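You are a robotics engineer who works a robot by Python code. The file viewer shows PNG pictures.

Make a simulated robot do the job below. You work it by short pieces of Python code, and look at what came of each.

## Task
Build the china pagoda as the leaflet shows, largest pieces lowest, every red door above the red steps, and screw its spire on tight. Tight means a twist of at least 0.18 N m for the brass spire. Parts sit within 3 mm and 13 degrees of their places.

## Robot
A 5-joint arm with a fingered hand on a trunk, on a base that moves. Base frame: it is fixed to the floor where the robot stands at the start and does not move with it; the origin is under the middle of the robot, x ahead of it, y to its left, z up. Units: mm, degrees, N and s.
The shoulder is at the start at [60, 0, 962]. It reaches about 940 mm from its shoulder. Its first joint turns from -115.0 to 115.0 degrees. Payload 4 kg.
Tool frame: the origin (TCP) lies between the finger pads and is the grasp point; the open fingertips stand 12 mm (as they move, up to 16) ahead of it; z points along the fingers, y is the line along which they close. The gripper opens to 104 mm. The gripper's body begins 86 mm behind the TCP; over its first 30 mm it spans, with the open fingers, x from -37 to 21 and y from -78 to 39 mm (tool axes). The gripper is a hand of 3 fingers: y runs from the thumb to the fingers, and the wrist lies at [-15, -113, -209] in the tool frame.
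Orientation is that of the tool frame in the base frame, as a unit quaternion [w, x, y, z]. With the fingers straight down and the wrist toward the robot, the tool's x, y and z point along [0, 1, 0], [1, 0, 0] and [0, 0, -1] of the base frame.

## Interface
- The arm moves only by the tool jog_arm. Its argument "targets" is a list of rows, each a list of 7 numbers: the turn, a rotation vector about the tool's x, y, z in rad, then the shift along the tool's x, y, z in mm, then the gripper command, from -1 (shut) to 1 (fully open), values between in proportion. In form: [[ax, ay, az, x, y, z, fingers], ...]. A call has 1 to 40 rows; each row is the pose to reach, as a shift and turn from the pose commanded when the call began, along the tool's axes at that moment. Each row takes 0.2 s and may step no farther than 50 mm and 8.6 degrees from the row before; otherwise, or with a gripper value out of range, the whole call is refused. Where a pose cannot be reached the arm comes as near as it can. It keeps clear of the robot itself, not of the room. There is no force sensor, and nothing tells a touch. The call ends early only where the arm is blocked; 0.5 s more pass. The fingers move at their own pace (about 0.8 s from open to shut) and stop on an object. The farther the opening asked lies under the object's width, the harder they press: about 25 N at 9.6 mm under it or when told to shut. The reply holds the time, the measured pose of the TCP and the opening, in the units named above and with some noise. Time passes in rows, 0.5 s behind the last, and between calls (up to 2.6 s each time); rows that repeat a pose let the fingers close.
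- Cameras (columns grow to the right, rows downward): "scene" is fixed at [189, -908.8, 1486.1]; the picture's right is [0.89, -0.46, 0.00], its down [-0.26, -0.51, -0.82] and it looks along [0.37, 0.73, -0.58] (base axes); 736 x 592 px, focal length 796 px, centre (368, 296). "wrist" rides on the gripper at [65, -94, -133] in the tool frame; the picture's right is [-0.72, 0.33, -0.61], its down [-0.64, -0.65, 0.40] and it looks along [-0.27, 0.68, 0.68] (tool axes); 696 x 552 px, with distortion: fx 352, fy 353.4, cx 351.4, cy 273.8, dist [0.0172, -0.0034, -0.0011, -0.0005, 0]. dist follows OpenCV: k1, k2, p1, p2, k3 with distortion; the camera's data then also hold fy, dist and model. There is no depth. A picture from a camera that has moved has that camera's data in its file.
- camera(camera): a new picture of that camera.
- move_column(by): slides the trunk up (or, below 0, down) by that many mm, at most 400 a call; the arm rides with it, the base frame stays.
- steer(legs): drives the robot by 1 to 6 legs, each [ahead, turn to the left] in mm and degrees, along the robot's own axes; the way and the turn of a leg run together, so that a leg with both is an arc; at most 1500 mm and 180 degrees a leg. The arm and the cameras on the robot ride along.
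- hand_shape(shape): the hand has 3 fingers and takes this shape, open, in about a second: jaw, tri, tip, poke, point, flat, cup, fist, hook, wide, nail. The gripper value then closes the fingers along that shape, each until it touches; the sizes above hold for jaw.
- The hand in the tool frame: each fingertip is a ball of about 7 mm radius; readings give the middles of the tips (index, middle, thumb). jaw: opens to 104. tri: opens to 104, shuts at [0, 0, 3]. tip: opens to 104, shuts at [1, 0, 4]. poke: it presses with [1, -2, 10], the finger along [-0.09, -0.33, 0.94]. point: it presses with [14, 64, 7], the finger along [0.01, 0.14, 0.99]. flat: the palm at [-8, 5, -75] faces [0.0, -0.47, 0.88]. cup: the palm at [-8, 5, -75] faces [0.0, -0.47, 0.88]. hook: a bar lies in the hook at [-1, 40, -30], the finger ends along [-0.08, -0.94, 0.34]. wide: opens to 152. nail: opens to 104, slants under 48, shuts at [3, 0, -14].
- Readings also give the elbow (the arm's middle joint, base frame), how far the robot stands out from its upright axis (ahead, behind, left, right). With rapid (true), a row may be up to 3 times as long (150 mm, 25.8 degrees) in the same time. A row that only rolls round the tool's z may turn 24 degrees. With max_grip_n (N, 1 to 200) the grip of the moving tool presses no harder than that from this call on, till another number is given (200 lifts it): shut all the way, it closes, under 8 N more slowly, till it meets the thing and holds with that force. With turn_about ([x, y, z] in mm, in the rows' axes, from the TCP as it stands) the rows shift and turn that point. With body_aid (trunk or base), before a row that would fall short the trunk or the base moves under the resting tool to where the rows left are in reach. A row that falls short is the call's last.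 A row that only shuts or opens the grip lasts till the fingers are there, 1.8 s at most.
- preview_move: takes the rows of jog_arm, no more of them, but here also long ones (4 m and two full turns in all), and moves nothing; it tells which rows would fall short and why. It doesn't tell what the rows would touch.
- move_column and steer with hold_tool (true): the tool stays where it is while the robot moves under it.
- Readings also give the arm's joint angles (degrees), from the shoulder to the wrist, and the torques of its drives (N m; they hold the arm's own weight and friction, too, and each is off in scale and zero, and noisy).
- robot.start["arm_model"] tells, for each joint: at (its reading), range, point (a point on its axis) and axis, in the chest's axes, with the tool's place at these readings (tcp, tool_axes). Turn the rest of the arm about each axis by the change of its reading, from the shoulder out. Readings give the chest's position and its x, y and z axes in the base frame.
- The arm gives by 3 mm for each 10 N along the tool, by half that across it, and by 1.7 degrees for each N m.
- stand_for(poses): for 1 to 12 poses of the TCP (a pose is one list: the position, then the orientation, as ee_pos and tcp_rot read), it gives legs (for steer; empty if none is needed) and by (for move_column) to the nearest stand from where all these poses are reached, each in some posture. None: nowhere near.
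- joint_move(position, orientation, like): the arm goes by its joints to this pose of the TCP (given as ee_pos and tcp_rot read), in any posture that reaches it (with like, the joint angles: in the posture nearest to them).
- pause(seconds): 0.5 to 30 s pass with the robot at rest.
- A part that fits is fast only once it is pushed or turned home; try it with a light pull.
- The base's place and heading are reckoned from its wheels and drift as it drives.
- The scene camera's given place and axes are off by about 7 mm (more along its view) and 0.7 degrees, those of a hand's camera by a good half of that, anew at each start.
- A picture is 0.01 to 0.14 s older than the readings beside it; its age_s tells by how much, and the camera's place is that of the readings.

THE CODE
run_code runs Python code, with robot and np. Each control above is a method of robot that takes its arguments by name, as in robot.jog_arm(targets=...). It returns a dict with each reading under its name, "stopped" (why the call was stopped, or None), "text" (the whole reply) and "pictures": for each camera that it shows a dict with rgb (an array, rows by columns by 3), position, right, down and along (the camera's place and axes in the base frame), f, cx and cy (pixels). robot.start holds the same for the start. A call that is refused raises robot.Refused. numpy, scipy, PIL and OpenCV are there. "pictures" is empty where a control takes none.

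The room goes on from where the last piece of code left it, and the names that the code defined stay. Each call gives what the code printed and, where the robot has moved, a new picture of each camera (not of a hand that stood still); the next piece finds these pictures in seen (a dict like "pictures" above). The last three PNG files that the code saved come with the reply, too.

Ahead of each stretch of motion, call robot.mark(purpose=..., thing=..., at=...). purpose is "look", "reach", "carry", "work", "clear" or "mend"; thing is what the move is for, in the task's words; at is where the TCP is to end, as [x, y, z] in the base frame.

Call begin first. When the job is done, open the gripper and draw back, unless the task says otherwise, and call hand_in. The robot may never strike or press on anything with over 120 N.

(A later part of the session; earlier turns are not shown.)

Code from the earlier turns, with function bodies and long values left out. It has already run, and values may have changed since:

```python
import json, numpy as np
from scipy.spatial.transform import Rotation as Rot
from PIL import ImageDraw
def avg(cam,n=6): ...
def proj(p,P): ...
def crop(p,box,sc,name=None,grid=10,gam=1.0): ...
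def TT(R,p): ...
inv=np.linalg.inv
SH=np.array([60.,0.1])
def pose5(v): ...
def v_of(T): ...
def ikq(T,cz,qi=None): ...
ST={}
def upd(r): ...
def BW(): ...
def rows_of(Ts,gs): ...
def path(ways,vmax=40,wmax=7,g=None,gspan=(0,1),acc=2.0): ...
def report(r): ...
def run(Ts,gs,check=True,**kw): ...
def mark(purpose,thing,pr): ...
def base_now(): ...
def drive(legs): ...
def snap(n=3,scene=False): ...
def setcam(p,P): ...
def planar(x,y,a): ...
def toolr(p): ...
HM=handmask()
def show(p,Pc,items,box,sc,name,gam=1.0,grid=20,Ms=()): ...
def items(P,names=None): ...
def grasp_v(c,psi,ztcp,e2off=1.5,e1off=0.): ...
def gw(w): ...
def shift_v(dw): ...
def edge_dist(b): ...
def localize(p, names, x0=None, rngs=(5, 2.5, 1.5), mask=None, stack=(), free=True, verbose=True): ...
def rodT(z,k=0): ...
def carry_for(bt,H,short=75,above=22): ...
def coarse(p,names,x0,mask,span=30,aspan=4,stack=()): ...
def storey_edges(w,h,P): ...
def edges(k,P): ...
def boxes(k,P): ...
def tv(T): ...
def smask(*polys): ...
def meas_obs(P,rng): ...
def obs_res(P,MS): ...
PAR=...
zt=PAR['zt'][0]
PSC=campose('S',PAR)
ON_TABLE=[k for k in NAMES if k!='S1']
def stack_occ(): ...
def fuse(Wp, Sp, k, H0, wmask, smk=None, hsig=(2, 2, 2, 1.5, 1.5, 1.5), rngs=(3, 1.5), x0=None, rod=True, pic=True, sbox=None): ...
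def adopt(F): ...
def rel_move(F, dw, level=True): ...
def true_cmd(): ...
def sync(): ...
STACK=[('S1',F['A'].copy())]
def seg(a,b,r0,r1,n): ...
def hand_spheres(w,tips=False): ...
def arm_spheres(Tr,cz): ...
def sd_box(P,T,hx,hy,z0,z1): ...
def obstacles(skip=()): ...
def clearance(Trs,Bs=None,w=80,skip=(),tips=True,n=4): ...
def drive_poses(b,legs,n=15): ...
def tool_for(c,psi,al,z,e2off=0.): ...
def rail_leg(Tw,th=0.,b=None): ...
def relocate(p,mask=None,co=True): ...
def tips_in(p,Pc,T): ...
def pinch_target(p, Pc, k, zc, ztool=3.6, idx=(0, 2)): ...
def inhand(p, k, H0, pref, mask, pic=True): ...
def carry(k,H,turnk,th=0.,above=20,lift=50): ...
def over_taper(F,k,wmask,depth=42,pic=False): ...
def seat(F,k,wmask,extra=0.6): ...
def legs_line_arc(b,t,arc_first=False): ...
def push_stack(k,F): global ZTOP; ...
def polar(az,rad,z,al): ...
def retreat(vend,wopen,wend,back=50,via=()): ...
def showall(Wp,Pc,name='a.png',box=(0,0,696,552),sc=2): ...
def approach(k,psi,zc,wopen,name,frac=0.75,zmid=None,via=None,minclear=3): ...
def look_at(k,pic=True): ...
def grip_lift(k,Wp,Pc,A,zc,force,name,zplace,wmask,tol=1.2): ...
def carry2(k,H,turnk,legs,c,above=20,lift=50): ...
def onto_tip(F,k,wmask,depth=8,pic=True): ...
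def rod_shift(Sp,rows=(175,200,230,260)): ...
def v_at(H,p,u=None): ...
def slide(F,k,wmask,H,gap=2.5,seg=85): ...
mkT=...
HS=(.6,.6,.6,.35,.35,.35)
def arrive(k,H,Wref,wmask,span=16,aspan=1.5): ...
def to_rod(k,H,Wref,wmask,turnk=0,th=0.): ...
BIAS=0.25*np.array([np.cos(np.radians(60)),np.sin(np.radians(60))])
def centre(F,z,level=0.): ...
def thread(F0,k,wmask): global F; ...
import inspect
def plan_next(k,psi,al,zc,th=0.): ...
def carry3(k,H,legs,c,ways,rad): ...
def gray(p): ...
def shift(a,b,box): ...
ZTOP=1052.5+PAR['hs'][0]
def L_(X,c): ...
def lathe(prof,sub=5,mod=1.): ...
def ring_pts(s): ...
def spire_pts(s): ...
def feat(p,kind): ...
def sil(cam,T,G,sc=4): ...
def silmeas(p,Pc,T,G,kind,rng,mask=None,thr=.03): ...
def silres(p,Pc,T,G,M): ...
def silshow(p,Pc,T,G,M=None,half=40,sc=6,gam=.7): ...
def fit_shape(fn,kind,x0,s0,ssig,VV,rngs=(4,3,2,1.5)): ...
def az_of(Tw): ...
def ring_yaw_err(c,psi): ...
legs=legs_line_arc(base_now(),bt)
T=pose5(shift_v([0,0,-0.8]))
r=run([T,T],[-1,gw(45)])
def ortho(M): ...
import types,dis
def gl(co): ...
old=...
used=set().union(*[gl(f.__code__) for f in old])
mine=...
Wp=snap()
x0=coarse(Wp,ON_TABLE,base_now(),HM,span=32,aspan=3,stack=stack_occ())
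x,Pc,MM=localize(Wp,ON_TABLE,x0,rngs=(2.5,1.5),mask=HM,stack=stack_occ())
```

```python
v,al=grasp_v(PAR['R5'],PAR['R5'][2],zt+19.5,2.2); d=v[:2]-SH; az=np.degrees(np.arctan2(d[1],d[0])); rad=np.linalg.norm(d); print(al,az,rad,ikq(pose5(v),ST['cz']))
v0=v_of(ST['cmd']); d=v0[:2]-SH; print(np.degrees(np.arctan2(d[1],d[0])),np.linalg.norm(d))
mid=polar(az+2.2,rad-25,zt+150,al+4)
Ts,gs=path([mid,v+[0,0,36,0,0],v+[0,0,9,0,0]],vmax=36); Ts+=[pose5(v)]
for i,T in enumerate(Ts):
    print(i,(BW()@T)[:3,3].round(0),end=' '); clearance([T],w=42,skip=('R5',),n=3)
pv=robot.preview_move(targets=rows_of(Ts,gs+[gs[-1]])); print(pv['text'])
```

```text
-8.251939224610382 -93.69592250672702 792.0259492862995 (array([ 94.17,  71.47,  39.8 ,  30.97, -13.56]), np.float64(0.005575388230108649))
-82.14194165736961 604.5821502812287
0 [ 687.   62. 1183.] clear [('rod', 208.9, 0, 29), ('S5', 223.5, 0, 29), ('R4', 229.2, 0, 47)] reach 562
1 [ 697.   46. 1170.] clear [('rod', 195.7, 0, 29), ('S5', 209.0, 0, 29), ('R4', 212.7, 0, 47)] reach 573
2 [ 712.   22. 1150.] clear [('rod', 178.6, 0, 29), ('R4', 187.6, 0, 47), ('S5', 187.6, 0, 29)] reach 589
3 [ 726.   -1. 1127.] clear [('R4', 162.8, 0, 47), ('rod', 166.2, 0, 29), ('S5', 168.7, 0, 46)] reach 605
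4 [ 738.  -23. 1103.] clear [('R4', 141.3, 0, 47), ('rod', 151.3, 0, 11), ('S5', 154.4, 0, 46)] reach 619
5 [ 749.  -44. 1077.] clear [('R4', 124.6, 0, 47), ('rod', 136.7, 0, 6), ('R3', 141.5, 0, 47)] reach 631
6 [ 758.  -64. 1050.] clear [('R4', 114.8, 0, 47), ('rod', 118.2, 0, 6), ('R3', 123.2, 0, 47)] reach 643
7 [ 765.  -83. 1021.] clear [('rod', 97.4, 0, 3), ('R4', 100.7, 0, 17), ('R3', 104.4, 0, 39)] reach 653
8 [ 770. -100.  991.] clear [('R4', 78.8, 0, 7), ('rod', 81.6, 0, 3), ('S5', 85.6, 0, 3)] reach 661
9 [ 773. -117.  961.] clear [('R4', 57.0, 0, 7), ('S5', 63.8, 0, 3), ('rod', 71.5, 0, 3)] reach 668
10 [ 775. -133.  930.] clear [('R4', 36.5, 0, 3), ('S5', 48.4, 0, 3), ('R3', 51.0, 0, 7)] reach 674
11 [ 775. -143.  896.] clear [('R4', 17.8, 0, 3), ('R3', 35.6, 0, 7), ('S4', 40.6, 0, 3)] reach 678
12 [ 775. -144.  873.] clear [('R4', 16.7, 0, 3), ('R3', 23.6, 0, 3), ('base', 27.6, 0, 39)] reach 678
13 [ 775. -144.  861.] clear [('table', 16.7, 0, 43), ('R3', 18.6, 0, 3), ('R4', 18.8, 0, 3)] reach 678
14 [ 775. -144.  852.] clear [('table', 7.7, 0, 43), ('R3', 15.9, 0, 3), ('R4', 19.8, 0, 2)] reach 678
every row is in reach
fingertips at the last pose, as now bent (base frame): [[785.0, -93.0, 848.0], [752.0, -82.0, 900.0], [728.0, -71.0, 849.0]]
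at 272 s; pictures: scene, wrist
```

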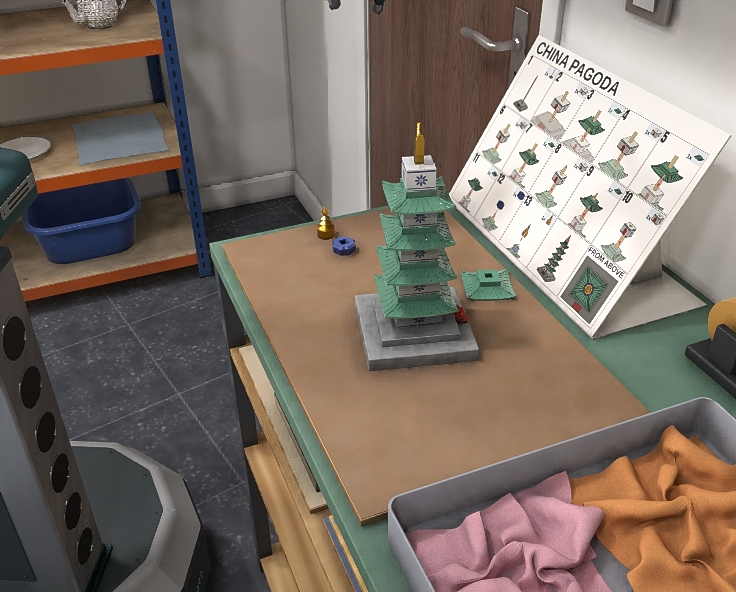

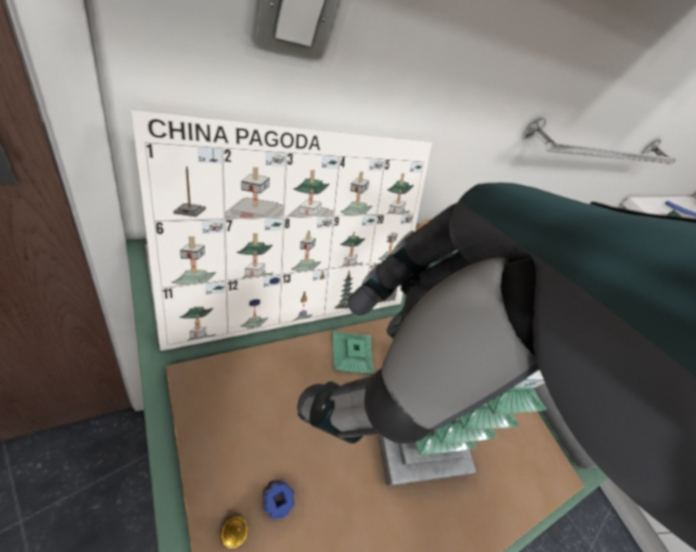

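```python
vm=polar(az+0.5,rad-3,zt+88,al)
Ts,gs=path([mid,vm],vmax=36,g=gw(41),gspan=(0,.6)); clearance(Ts,w=42,skip=('R5',))
mark('reach','fifth roof',v[:3]); r=run(Ts,gs)
Wp=snap(); Pc=relocate(Wp,co=False); Sp=avg('scene',3)
def show_spheres(Sp,box,sc,name):
    cam=setcam(Sp,PSC); im=crop(Sp,box,sc,gam=.7); d=ImageDraw.Draw(im); Tr=ST['T']; h=hand_spheres(ST['r']['width'],True); a,L=arm_spheres(Tr,ST['cz']); B=BW()
    P=np.r_[h[:,:3]@Tr[:3,:3].T+Tr[:3,3],a[:,:3]]@B[:3,:3].T+B[:3,3]; rr=np.r_[h[:,3],a[:,3]]
    for p_,r_ in zip(P,rr):
        u=(proj(cam,p_[None])[0]-box[:2]+.5)*sc; R_=r_*796/((p_-PSC[:3,3])@PSC[:3,2])*sc; d.ellipse([u[0]-R_,u[1]-R_,u[0]+R_,u[1]+R_],outline=(255,255,0))
    im.save(name)
show_spheres(Sp,(300,40,560,310),4,'a.png')
```

```text
clear [('R4', 31.7, 11, 3), ('R3', 46.9, 11, 7), ('S5', 48.5, 11, 3), ('S4', 53.9, 11, 3)] reach 676
t 275.3 stop None tcpW [ 778.26 -137.65  923.  ] err [-0.02 -1.61  2.31] [-0.08  0.1  -0.12] w 39.8 q [ 93.6  65.7  39.3  37.1 -13.5] cz 1082.6
loc [ 98.27 261.47  58.36] noise [ 0.09 -0.    0.61  0.01  0.05 -0.  ] n 267 med 0.324
at 275 s; pictures: scene, wrist, a.png
```

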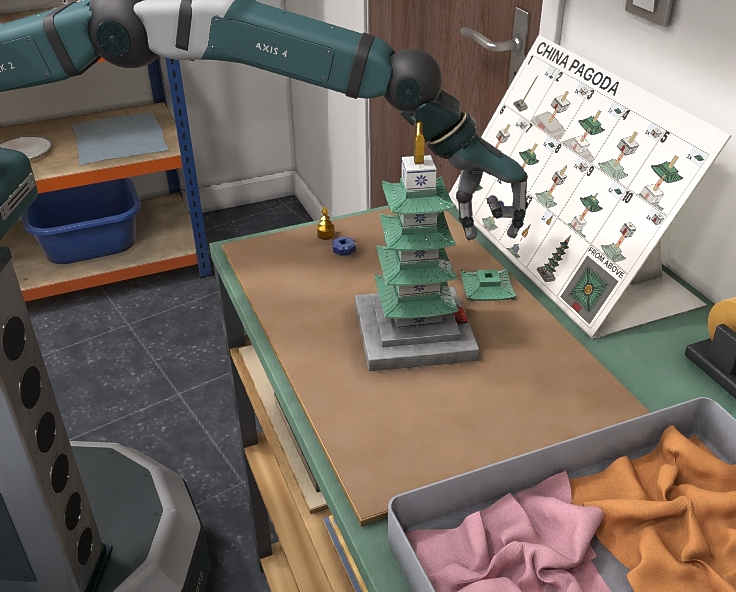

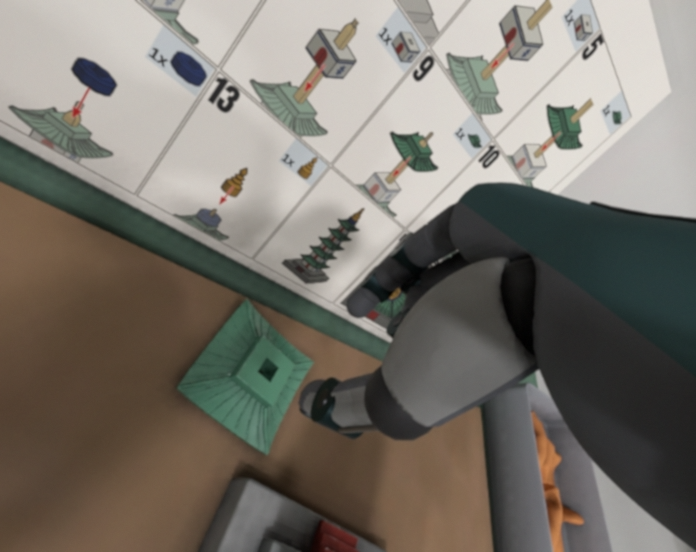

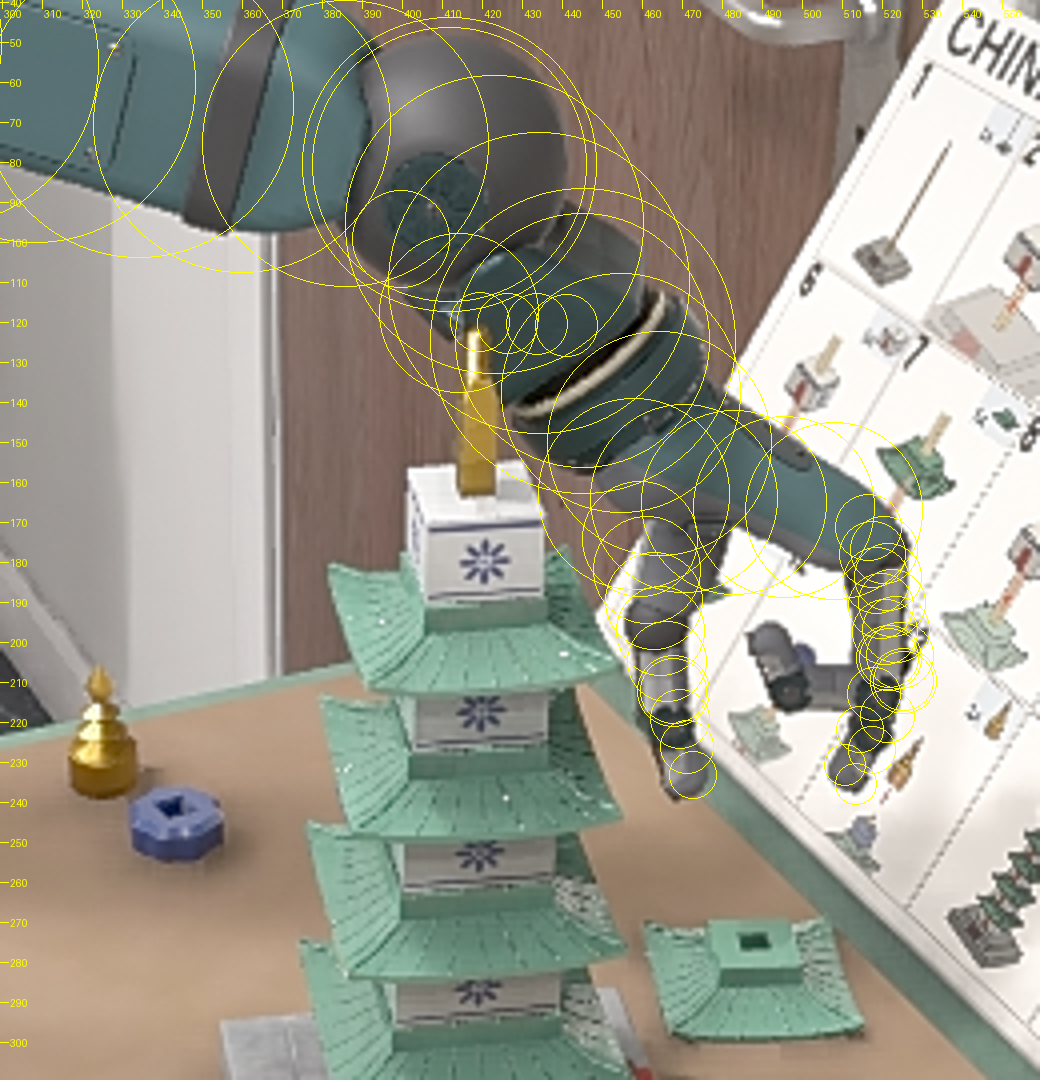

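```python
Wp,Pc,A=approach('R5',PAR['R5'][2],16.0,41,'fifth roof',via=[])
```

```text
alpha -8.388283228005015 [ 94.06  70.98  40.81  30.41 -13.77]
clear [('table', 7.4, 5, 43), ('R3', 16.1, 5, 3), ('R4', 17.2, 1, 3), ('base', 22.3, 5, 38), ('R2', 30.9, 5, 7)] reach 677
t 276.8 stop None tcpW [ 773.41 -143.96  852.8 ] err [-1.05  1.42  0.91] [-0.05 -0.01  0.06] w 39.8 q [ 94.1  70.7  41.1  30.4 -13.9] cz 1082.6
loc [ 96.22 260.1   58.55] noise [ 0.   -0.    0.02 -0.01  0.06  0.  ] n 251 med 0.329
R5 [ 776.01 -141.3   -25.05    0.4 ] n 383 med 0.354
tips on part [ 26.34  -3.78  15.59 -30.66  -3.7   15.79]
at 277 s; pictures: scene, wrist, a.png
```

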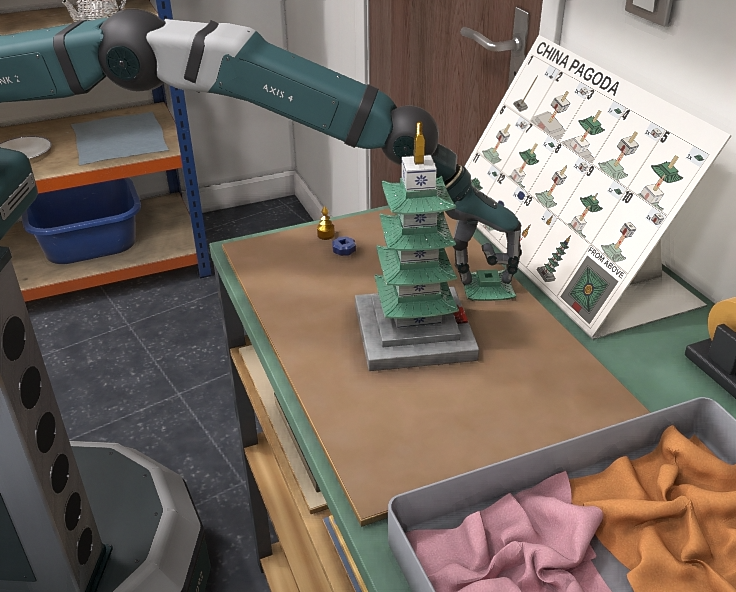

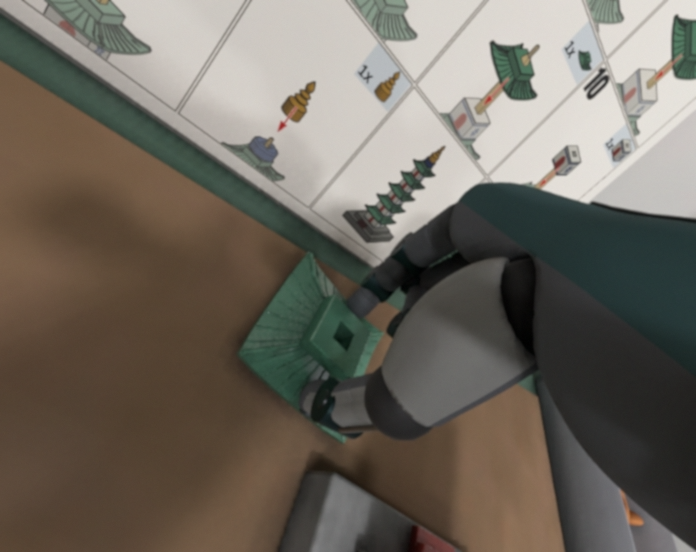

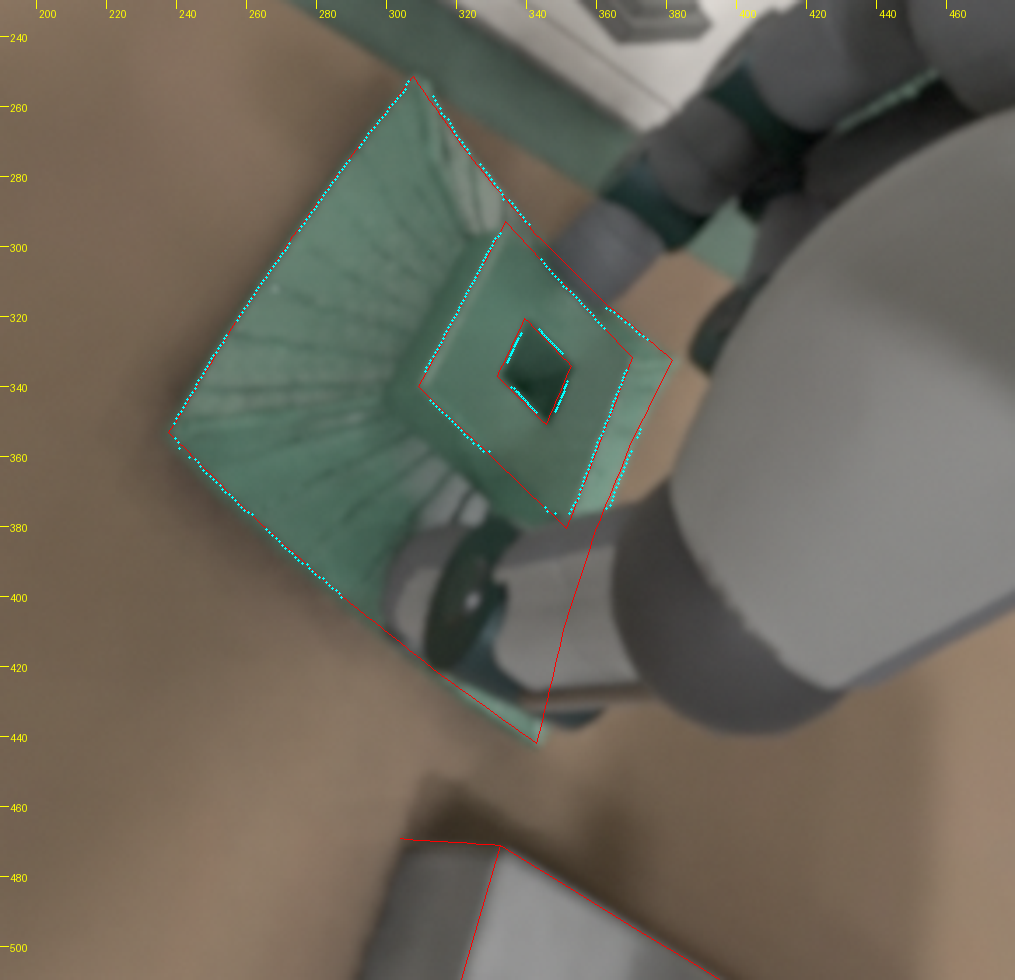

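```python
HELD,Wref=grip_lift('R5',Wp,Pc,A,16.2,12,'fifth roof',ZTOP+19,mkT)
```

```text
corr [3.88 2.25 0.47]
t 278.9 stop None tcpW [ 777.2  -139.76  853.9 ] err [-0.15  1.5   1.54] [-0.09  0.08  0.11] w 24.0 q [ 93.8  70.9  40.6  30.6 -13.6] cz 1082.6
loc [ 97.23 262.31  58.39] noise [ 0.04 -0.    0.27 -0.08  0.03  0.01] n 182 med 0.254
R5 [ 775.24 -140.54  -25.1     1.08] n 316 med 0.238
tips on part [ 20.22   0.96  16.56 -20.08   0.87  16.35]
t 280.2 stop None tcpW [ 778.95 -139.28  867.5 ] err [1.11 0.09 0.14] [0.07 0.05 0.09] w 24.0 q [ 93.7  70.1  39.8  32.3 -13.5] cz 1082.6
in hand: shift [-1.76  0.76  1.84] turn [-0.97  0.06 -0.03]
at 280 s; pictures: scene, wrist, a.png
```

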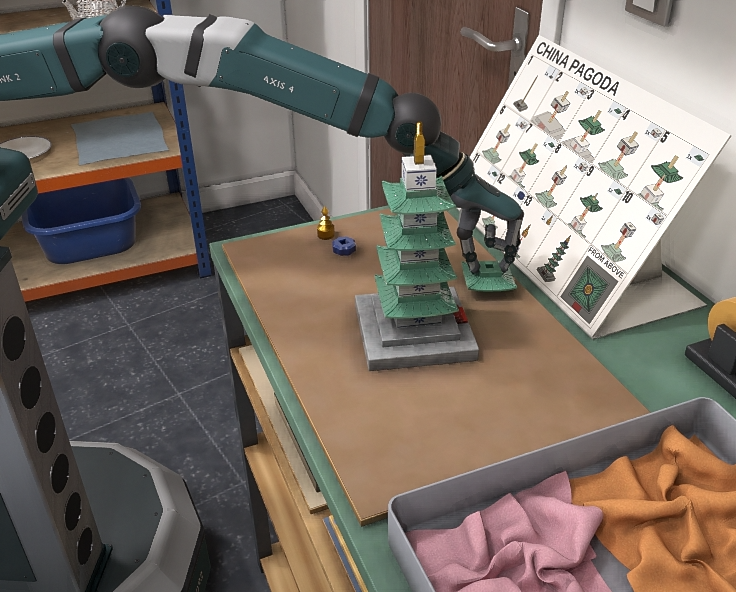

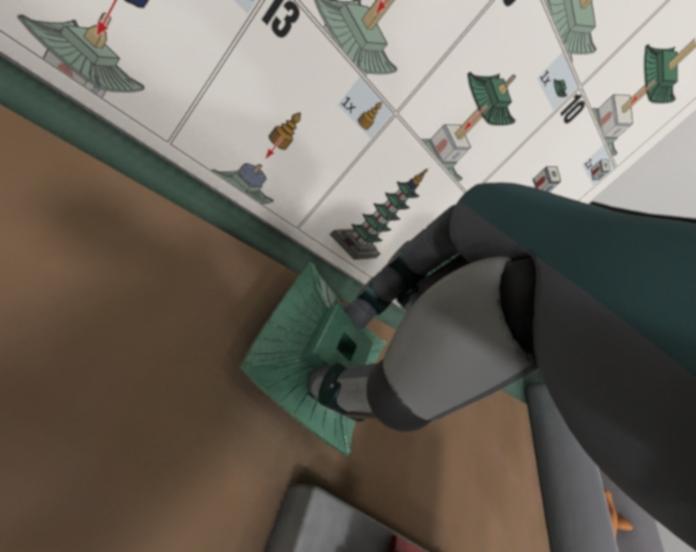

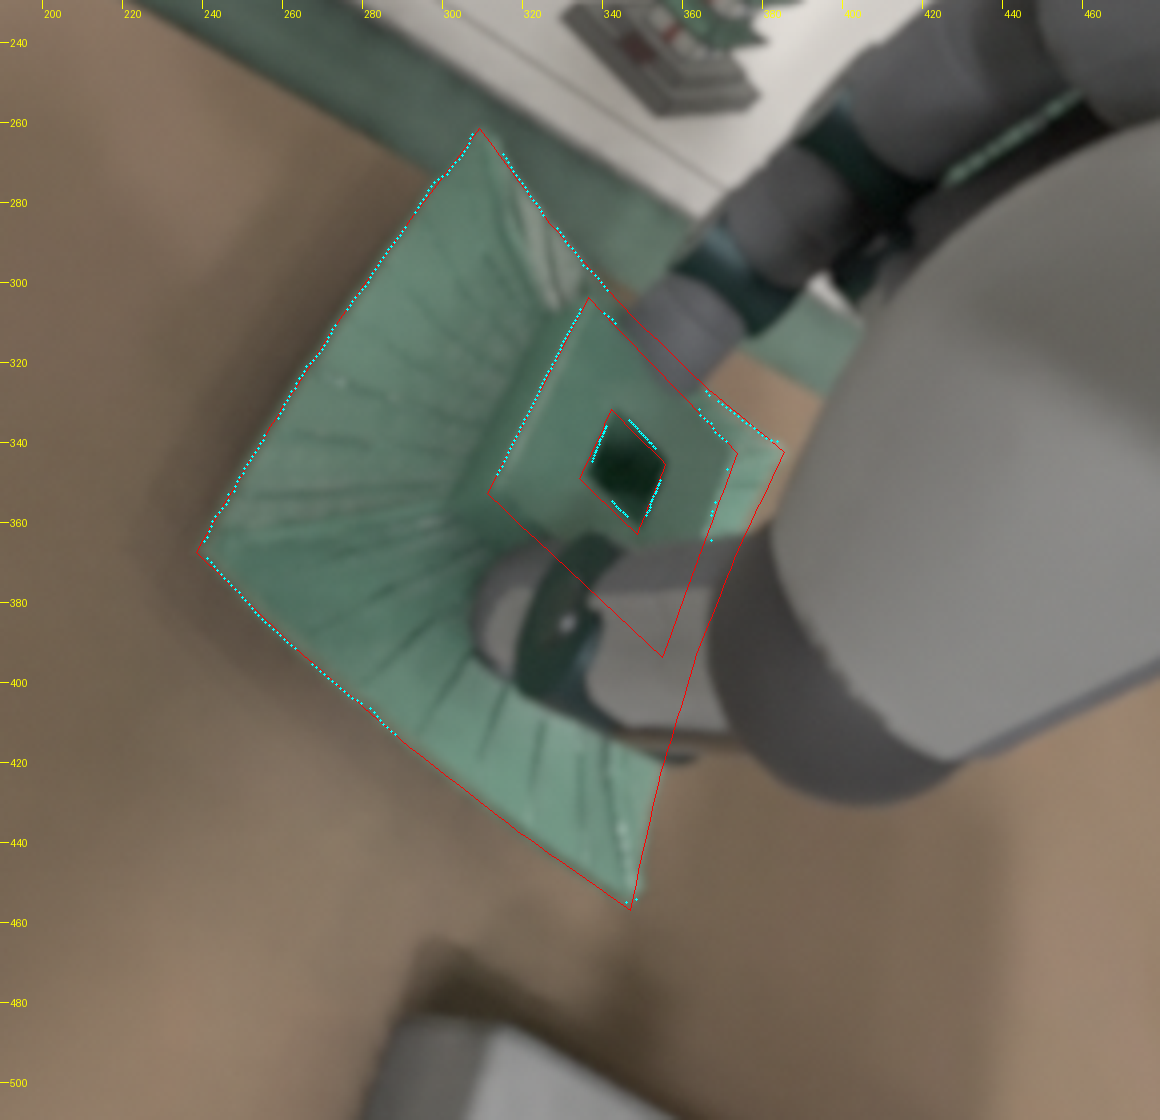

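```python
ST['D']=planar(96.6,260.6,58.5)@inv(ST['B'])
for th in (0,8,14,18):
    legs,c=rail_leg(rodT(1100,0)@inv(HELD),th); print('   ring',ring_yaw_err(c,PAR['ring'][2]-22.5), min(edge_dist(B[:2,3]) for B in drive_poses(base_now(),legs,20)))
Sp=avg('scene',6); cam=setcam(Sp,PSC); Tw=BW()@toolr(snap())
im=crop(Sp,(455,205,535,295),12,gam=.6); d=ImageDraw.Draw(im)
for p_ in list(ST['r']['fingertips'])+[[-9,0,-38],[-4.7,-.8,-28]]:
    u=(proj(cam,(Tw@np.r_[p_,1])[None,:3])[0]-[455,205]+.5)*12; R_=7*796/((Tw[:3,3]-PSC[:3,3])@PSC[:3,2])*12 if p_[2]!=-28 else 5; d.ellipse([u[0]-R_,u[1]-R_,u[0]+R_,u[1]+R_],outline=(255,255,0))
im.save('a.png')
```

```text
leg -203 0 to [-9.29 87.8  58.5 ] edge 467 wrist dist 576 joint1 87.0
   ring (7.5, np.float64(2.6)) 380.1326822295663
leg -202 8 to [ 3.21 81.2  66.5 ] edge 454 wrist dist 570 joint1 95.0
   ring (7.6, np.float64(2.4)) 380.1326822295663
leg -202 14 to [12.9  76.95 72.5 ] edge 444 wrist dist 566 joint1 101.0
   ring (7.7, np.float64(2.3)) 380.1326822295663
leg -202 18 to [19.49 74.45 76.5 ] edge 437 wrist dist 563 joint1 105.0
   ring (7.7, np.float64(2.2)) 380.1326822295663
at 280 s; pictures: a.png
```

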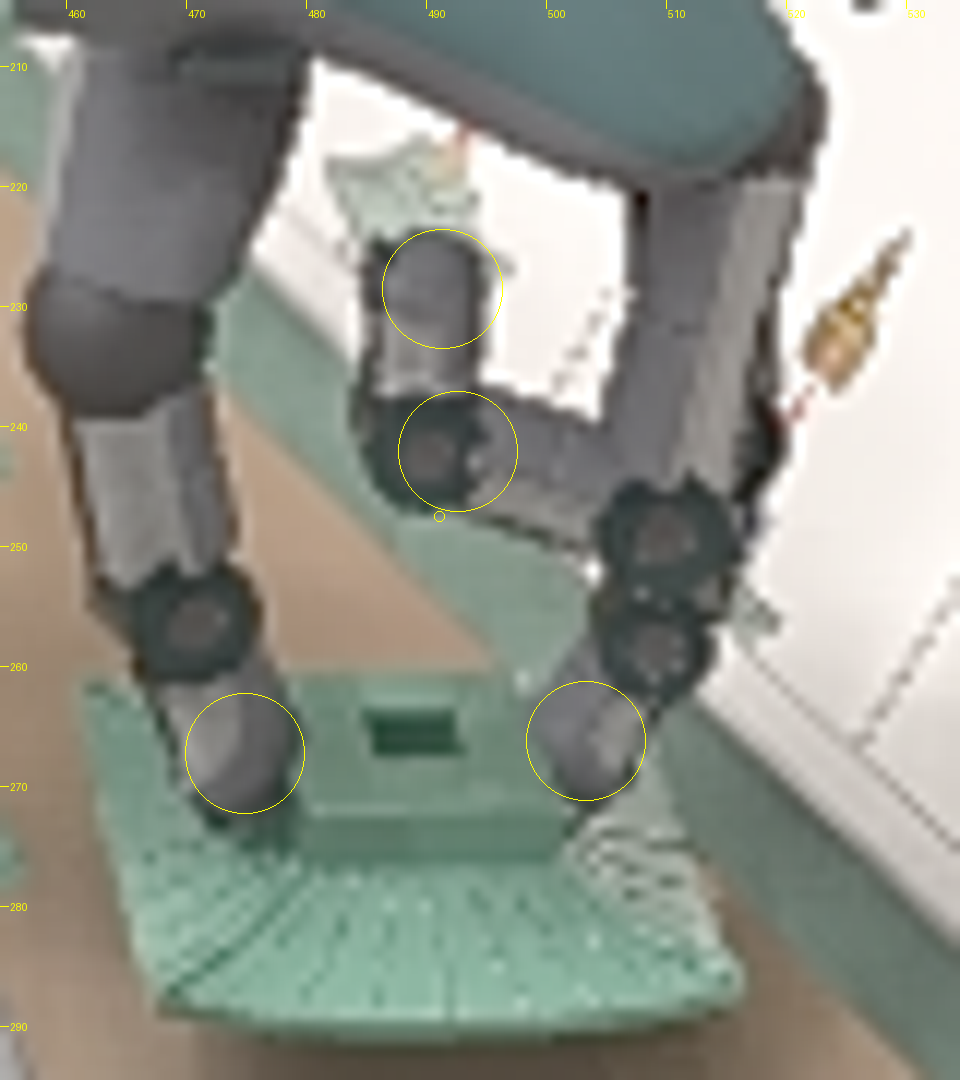

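```python
HELD=HELD@inv(TT(Rot.from_rotvec(np.radians([-.97,.06,-.03])).as_matrix(),[-1.76,.76,1.84]))
legs,c=rail_leg(rodT(1100,0)@inv(HELD),0)
vc=carry_for(c,HELD,short=0,above=22); v0=v_of(ST['cmd'])
m1=v0+[4,0,45,0,0]; m2=v0+(vc-v0)*0.45; m2[2]=1080
Ts,gs=carry3('R5',HELD,legs,c,[m1,m2,vc],85)
w0=ST['r']['width']; r=run(Ts,gs); assert abs(r['width']-w0)<2.5
drive(legs); F=arrive('R5',HELD,Wref,mkT)
```

```text
leg -186 0 to [ -0.36 102.38  58.5 ] edge 459 wrist dist 573 joint1 88.2
clear [('R4', 46.8, 0, 3), ('S5', 54.5, 0, 3), ('R3', 61.0, 0, 7), ('rod', 67.1, 0, 2)] reach 679
clear [('rod', 31.5, 18, 39), ('S5', 80.3, 19, 43), ('R4', 106.6, 19, 43), ('S4', 127.0, 19, 43)] reach 645
[[777.0, -141.0, 860.0, 153.0], [779.0, -139.0, 885.0, 155.0], [779.0, -134.0, 922.0, 157.0], [775.0, -126.0, 958.0, 156.0], [769.0, -115.0, 993.0, 155.0], [762.0, -102.0, 1028.0, 154.0], [754.0, -88.0, 1062.0, 156.0], [746.0, -70.0, 1094.0, 162.0], [737.0, -49.0, 1123.0, 172.0], [731.0, -33.0, 1141.0, 181.0], [727.0, -25.0, 1150.0, 186.0]]
t 282.8 stop None tcpW [ 726.73  -23.95 1170.4 ] err [-0.97  1.77  0.43] [ 0.03 -0.05 -0.13] w 24.0 q [ 88.3  33.   57.7  51.3 -13.6] cz 1082.6
aim [ -0.46 102.39  58.5 ] odo [  0.2  101.87  58.22] stop None
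t 284.5 stop None tcpW [ 628.05 -185.33 1169.9 ] err [-1.13  2.83 -0.07] [ 0.19  0.09 -0.1 ] w 24.0 q [ 88.3  33.1  57.6  51.4 -13.5] cz 1081.7
sync [-1.74  2.62 -0.24] 0.43
in hand: shift [-1.41 -0.55  1.27] turn [-2.33 -0.64 -0.67]
coarse [ 2.5  -0.32 -0.01] [-11.7 -11.7 -11.7 -11.7 -11.7]
base [  1.64 102.32  58.16] n 249 204 161 dH [-0.26 -0.35  0.28 -0.6   0.51 -0.13] | off [-3.28 -4.08] z 1150.14 tilt [0.64 0.32] yaw -0.41
at 285 s; pictures: scene, wrist, a.png, b.png
```

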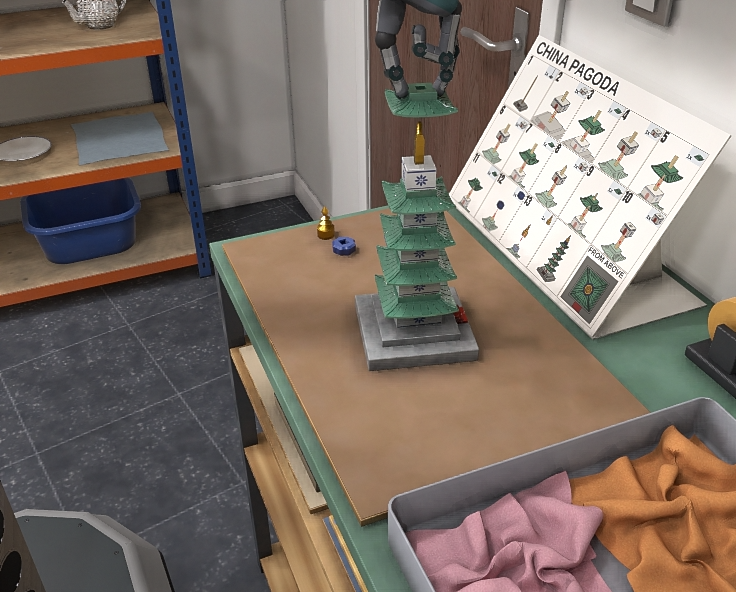

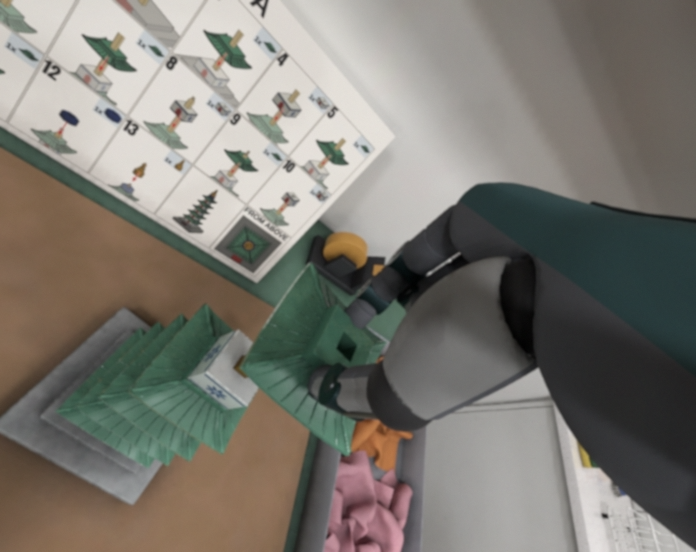

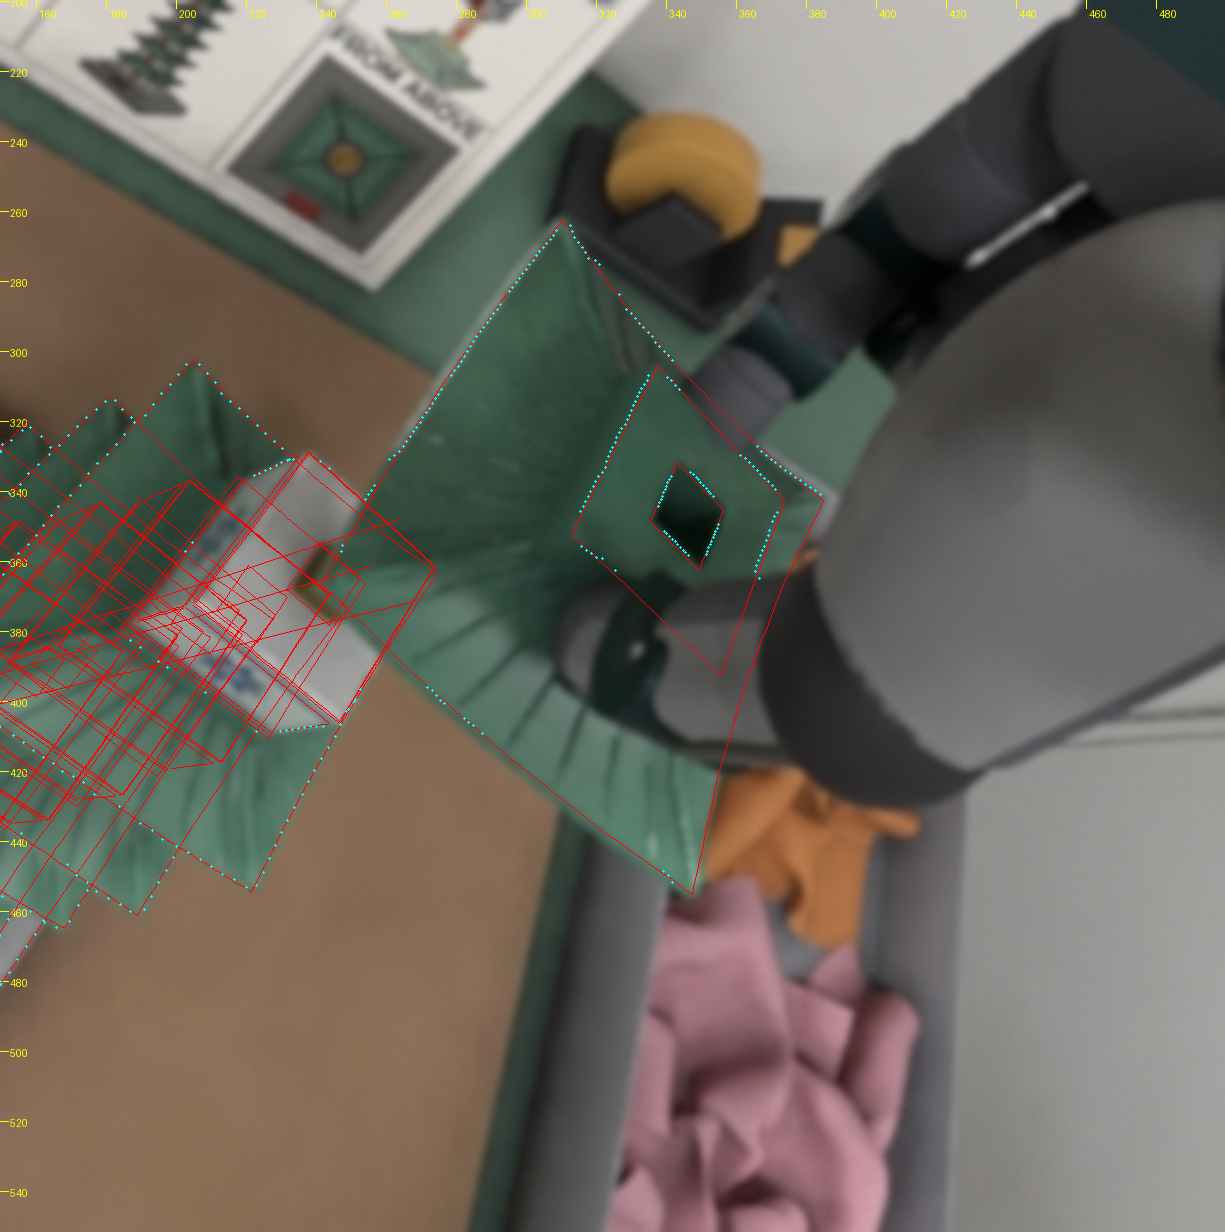

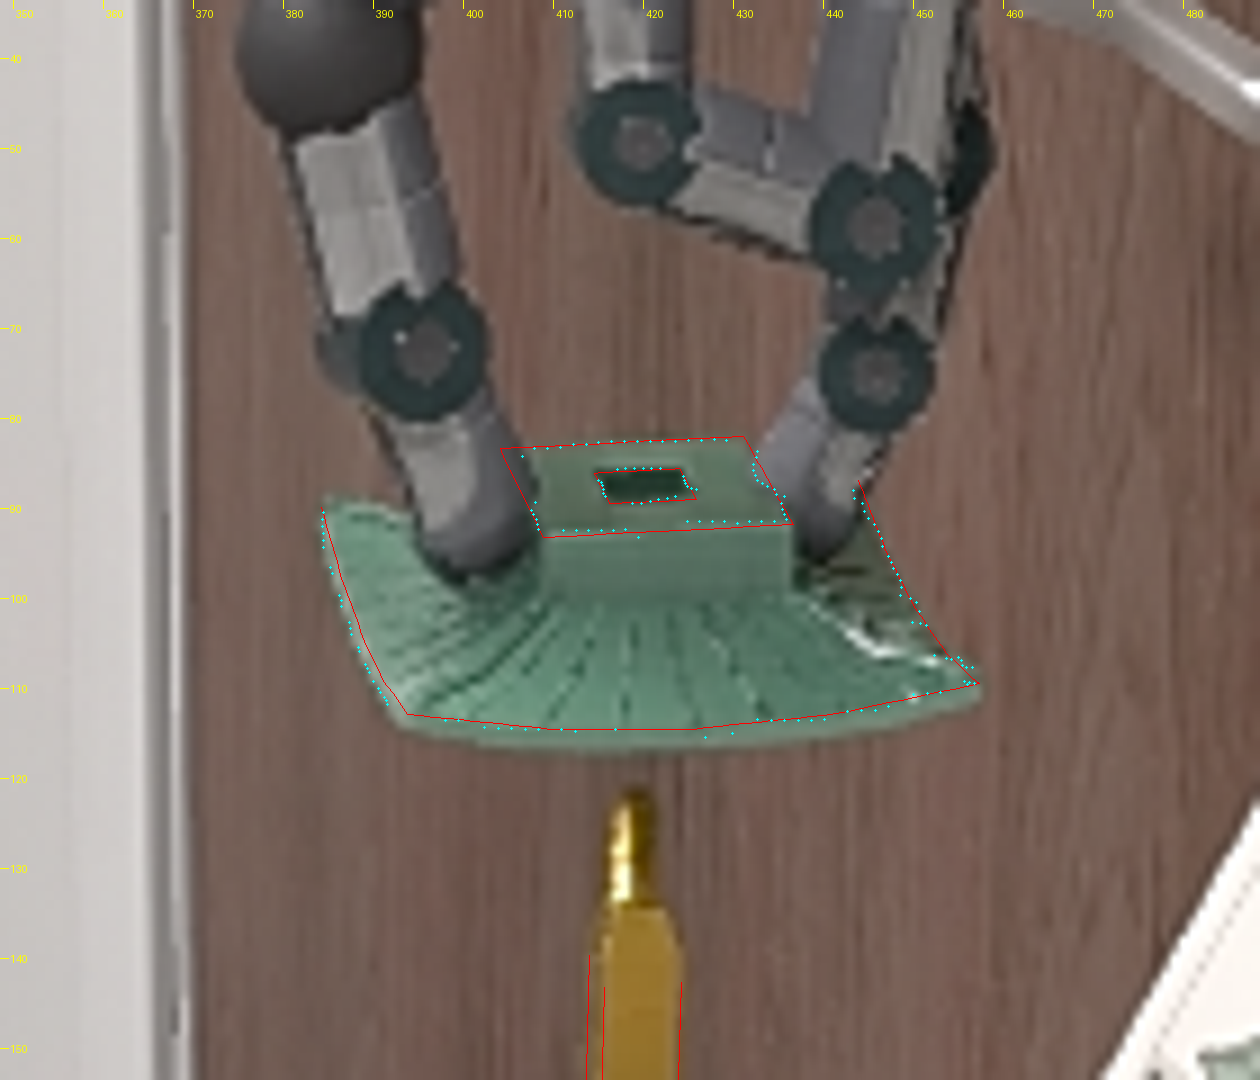

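```python
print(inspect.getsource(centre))
exec(inspect.getsource(thread).replace('def thread','def thread2').replace('zd=max(ZTIP-44,ZTOP+2.5)','zd=ZTOP+2.6'))
thread2(F,'R5',mkT)
```

```text
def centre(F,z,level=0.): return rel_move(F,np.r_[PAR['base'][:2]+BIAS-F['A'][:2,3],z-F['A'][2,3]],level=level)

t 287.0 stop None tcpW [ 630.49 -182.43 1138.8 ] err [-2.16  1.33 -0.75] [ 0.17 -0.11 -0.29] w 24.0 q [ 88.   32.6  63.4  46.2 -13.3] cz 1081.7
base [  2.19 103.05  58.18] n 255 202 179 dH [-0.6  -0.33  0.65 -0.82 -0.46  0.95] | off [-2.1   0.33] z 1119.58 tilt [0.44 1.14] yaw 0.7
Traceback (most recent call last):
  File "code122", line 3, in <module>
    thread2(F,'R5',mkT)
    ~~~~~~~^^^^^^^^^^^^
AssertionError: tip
at 287 s; pictures: scene, wrist
```

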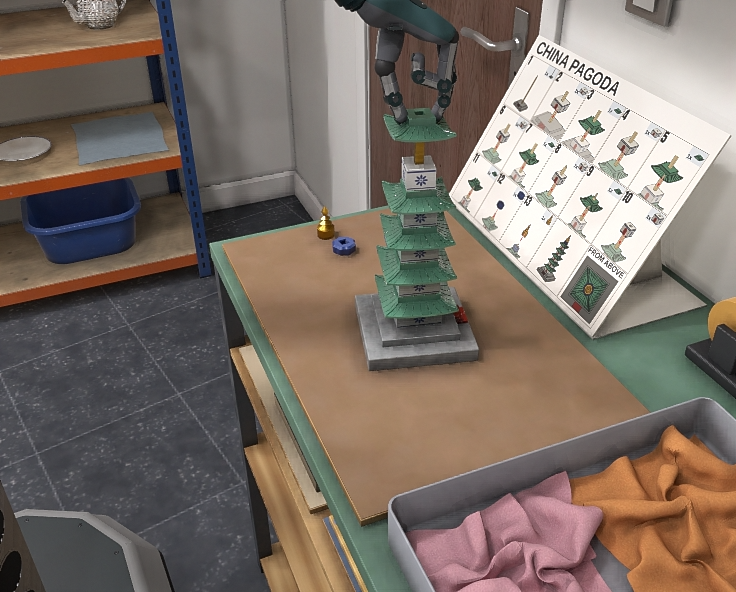

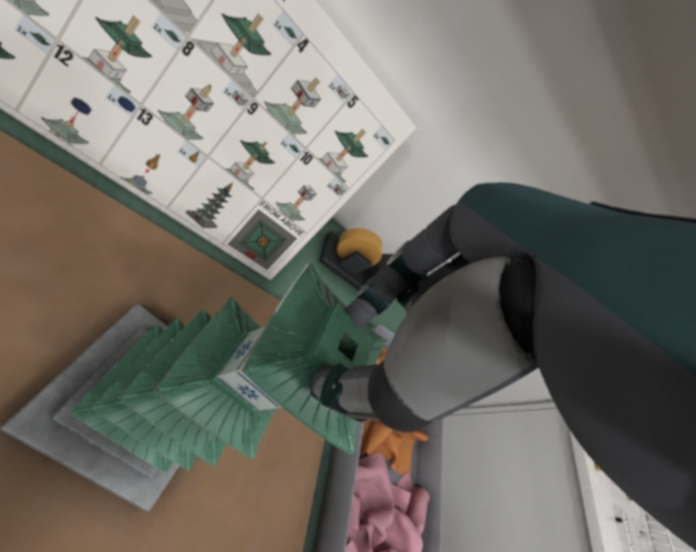

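```python
print(BIAS, ST['r']['joint torques'])
Wp=avg('wrist',3); Sp=avg('scene',4); F=fuse(Wp,Sp,'R5',HELD,mkT,hsig=HS)
```

```text
[0.13 0.22] [0.21, -18.82, 1.42, -8.52, -0.14, -0.6, -0.02]
Traceback (most recent call last):
  File "code123", line 2, in <module>
    Wp=avg('wrist',3); Sp=avg('scene',4); F=fuse(Wp,Sp,'R5',HELD,mkT,hsig=HS)
                                            ~~~~^^^^^^^^^^^^^^^^^^^^^^^^^^^^^
  File "code33", line 9, in fuse
    X=Xc(); Tr=toolr(Wp); E=edges(k,PAR); bx=boxes(k,PAR)
               ~~~~~^^^^
  File "code16", line 96, in toolr
    def toolr(p): return meanT([p['Tr'],p['Pc_r']@inv(X0)])
                                ~^^^^^^
KeyError: 'Tr'
at 287 s; pictures: none, as the robot has not moved
```

```python
Wp=snap(); F=fuse(Wp,Sp,'R5',HELD,mkT,hsig=HS)
```

```text
base [  2.11 103.01  58.2 ] n 257 197 169 dH [-0.72 -0.56  0.5  -0.58 -0.23  0.83] | off [-1.96  0.49] z 1119.38 tilt [-0.1   0.45] yaw 0.72
at 287 s; pictures: a.png, b.png
```

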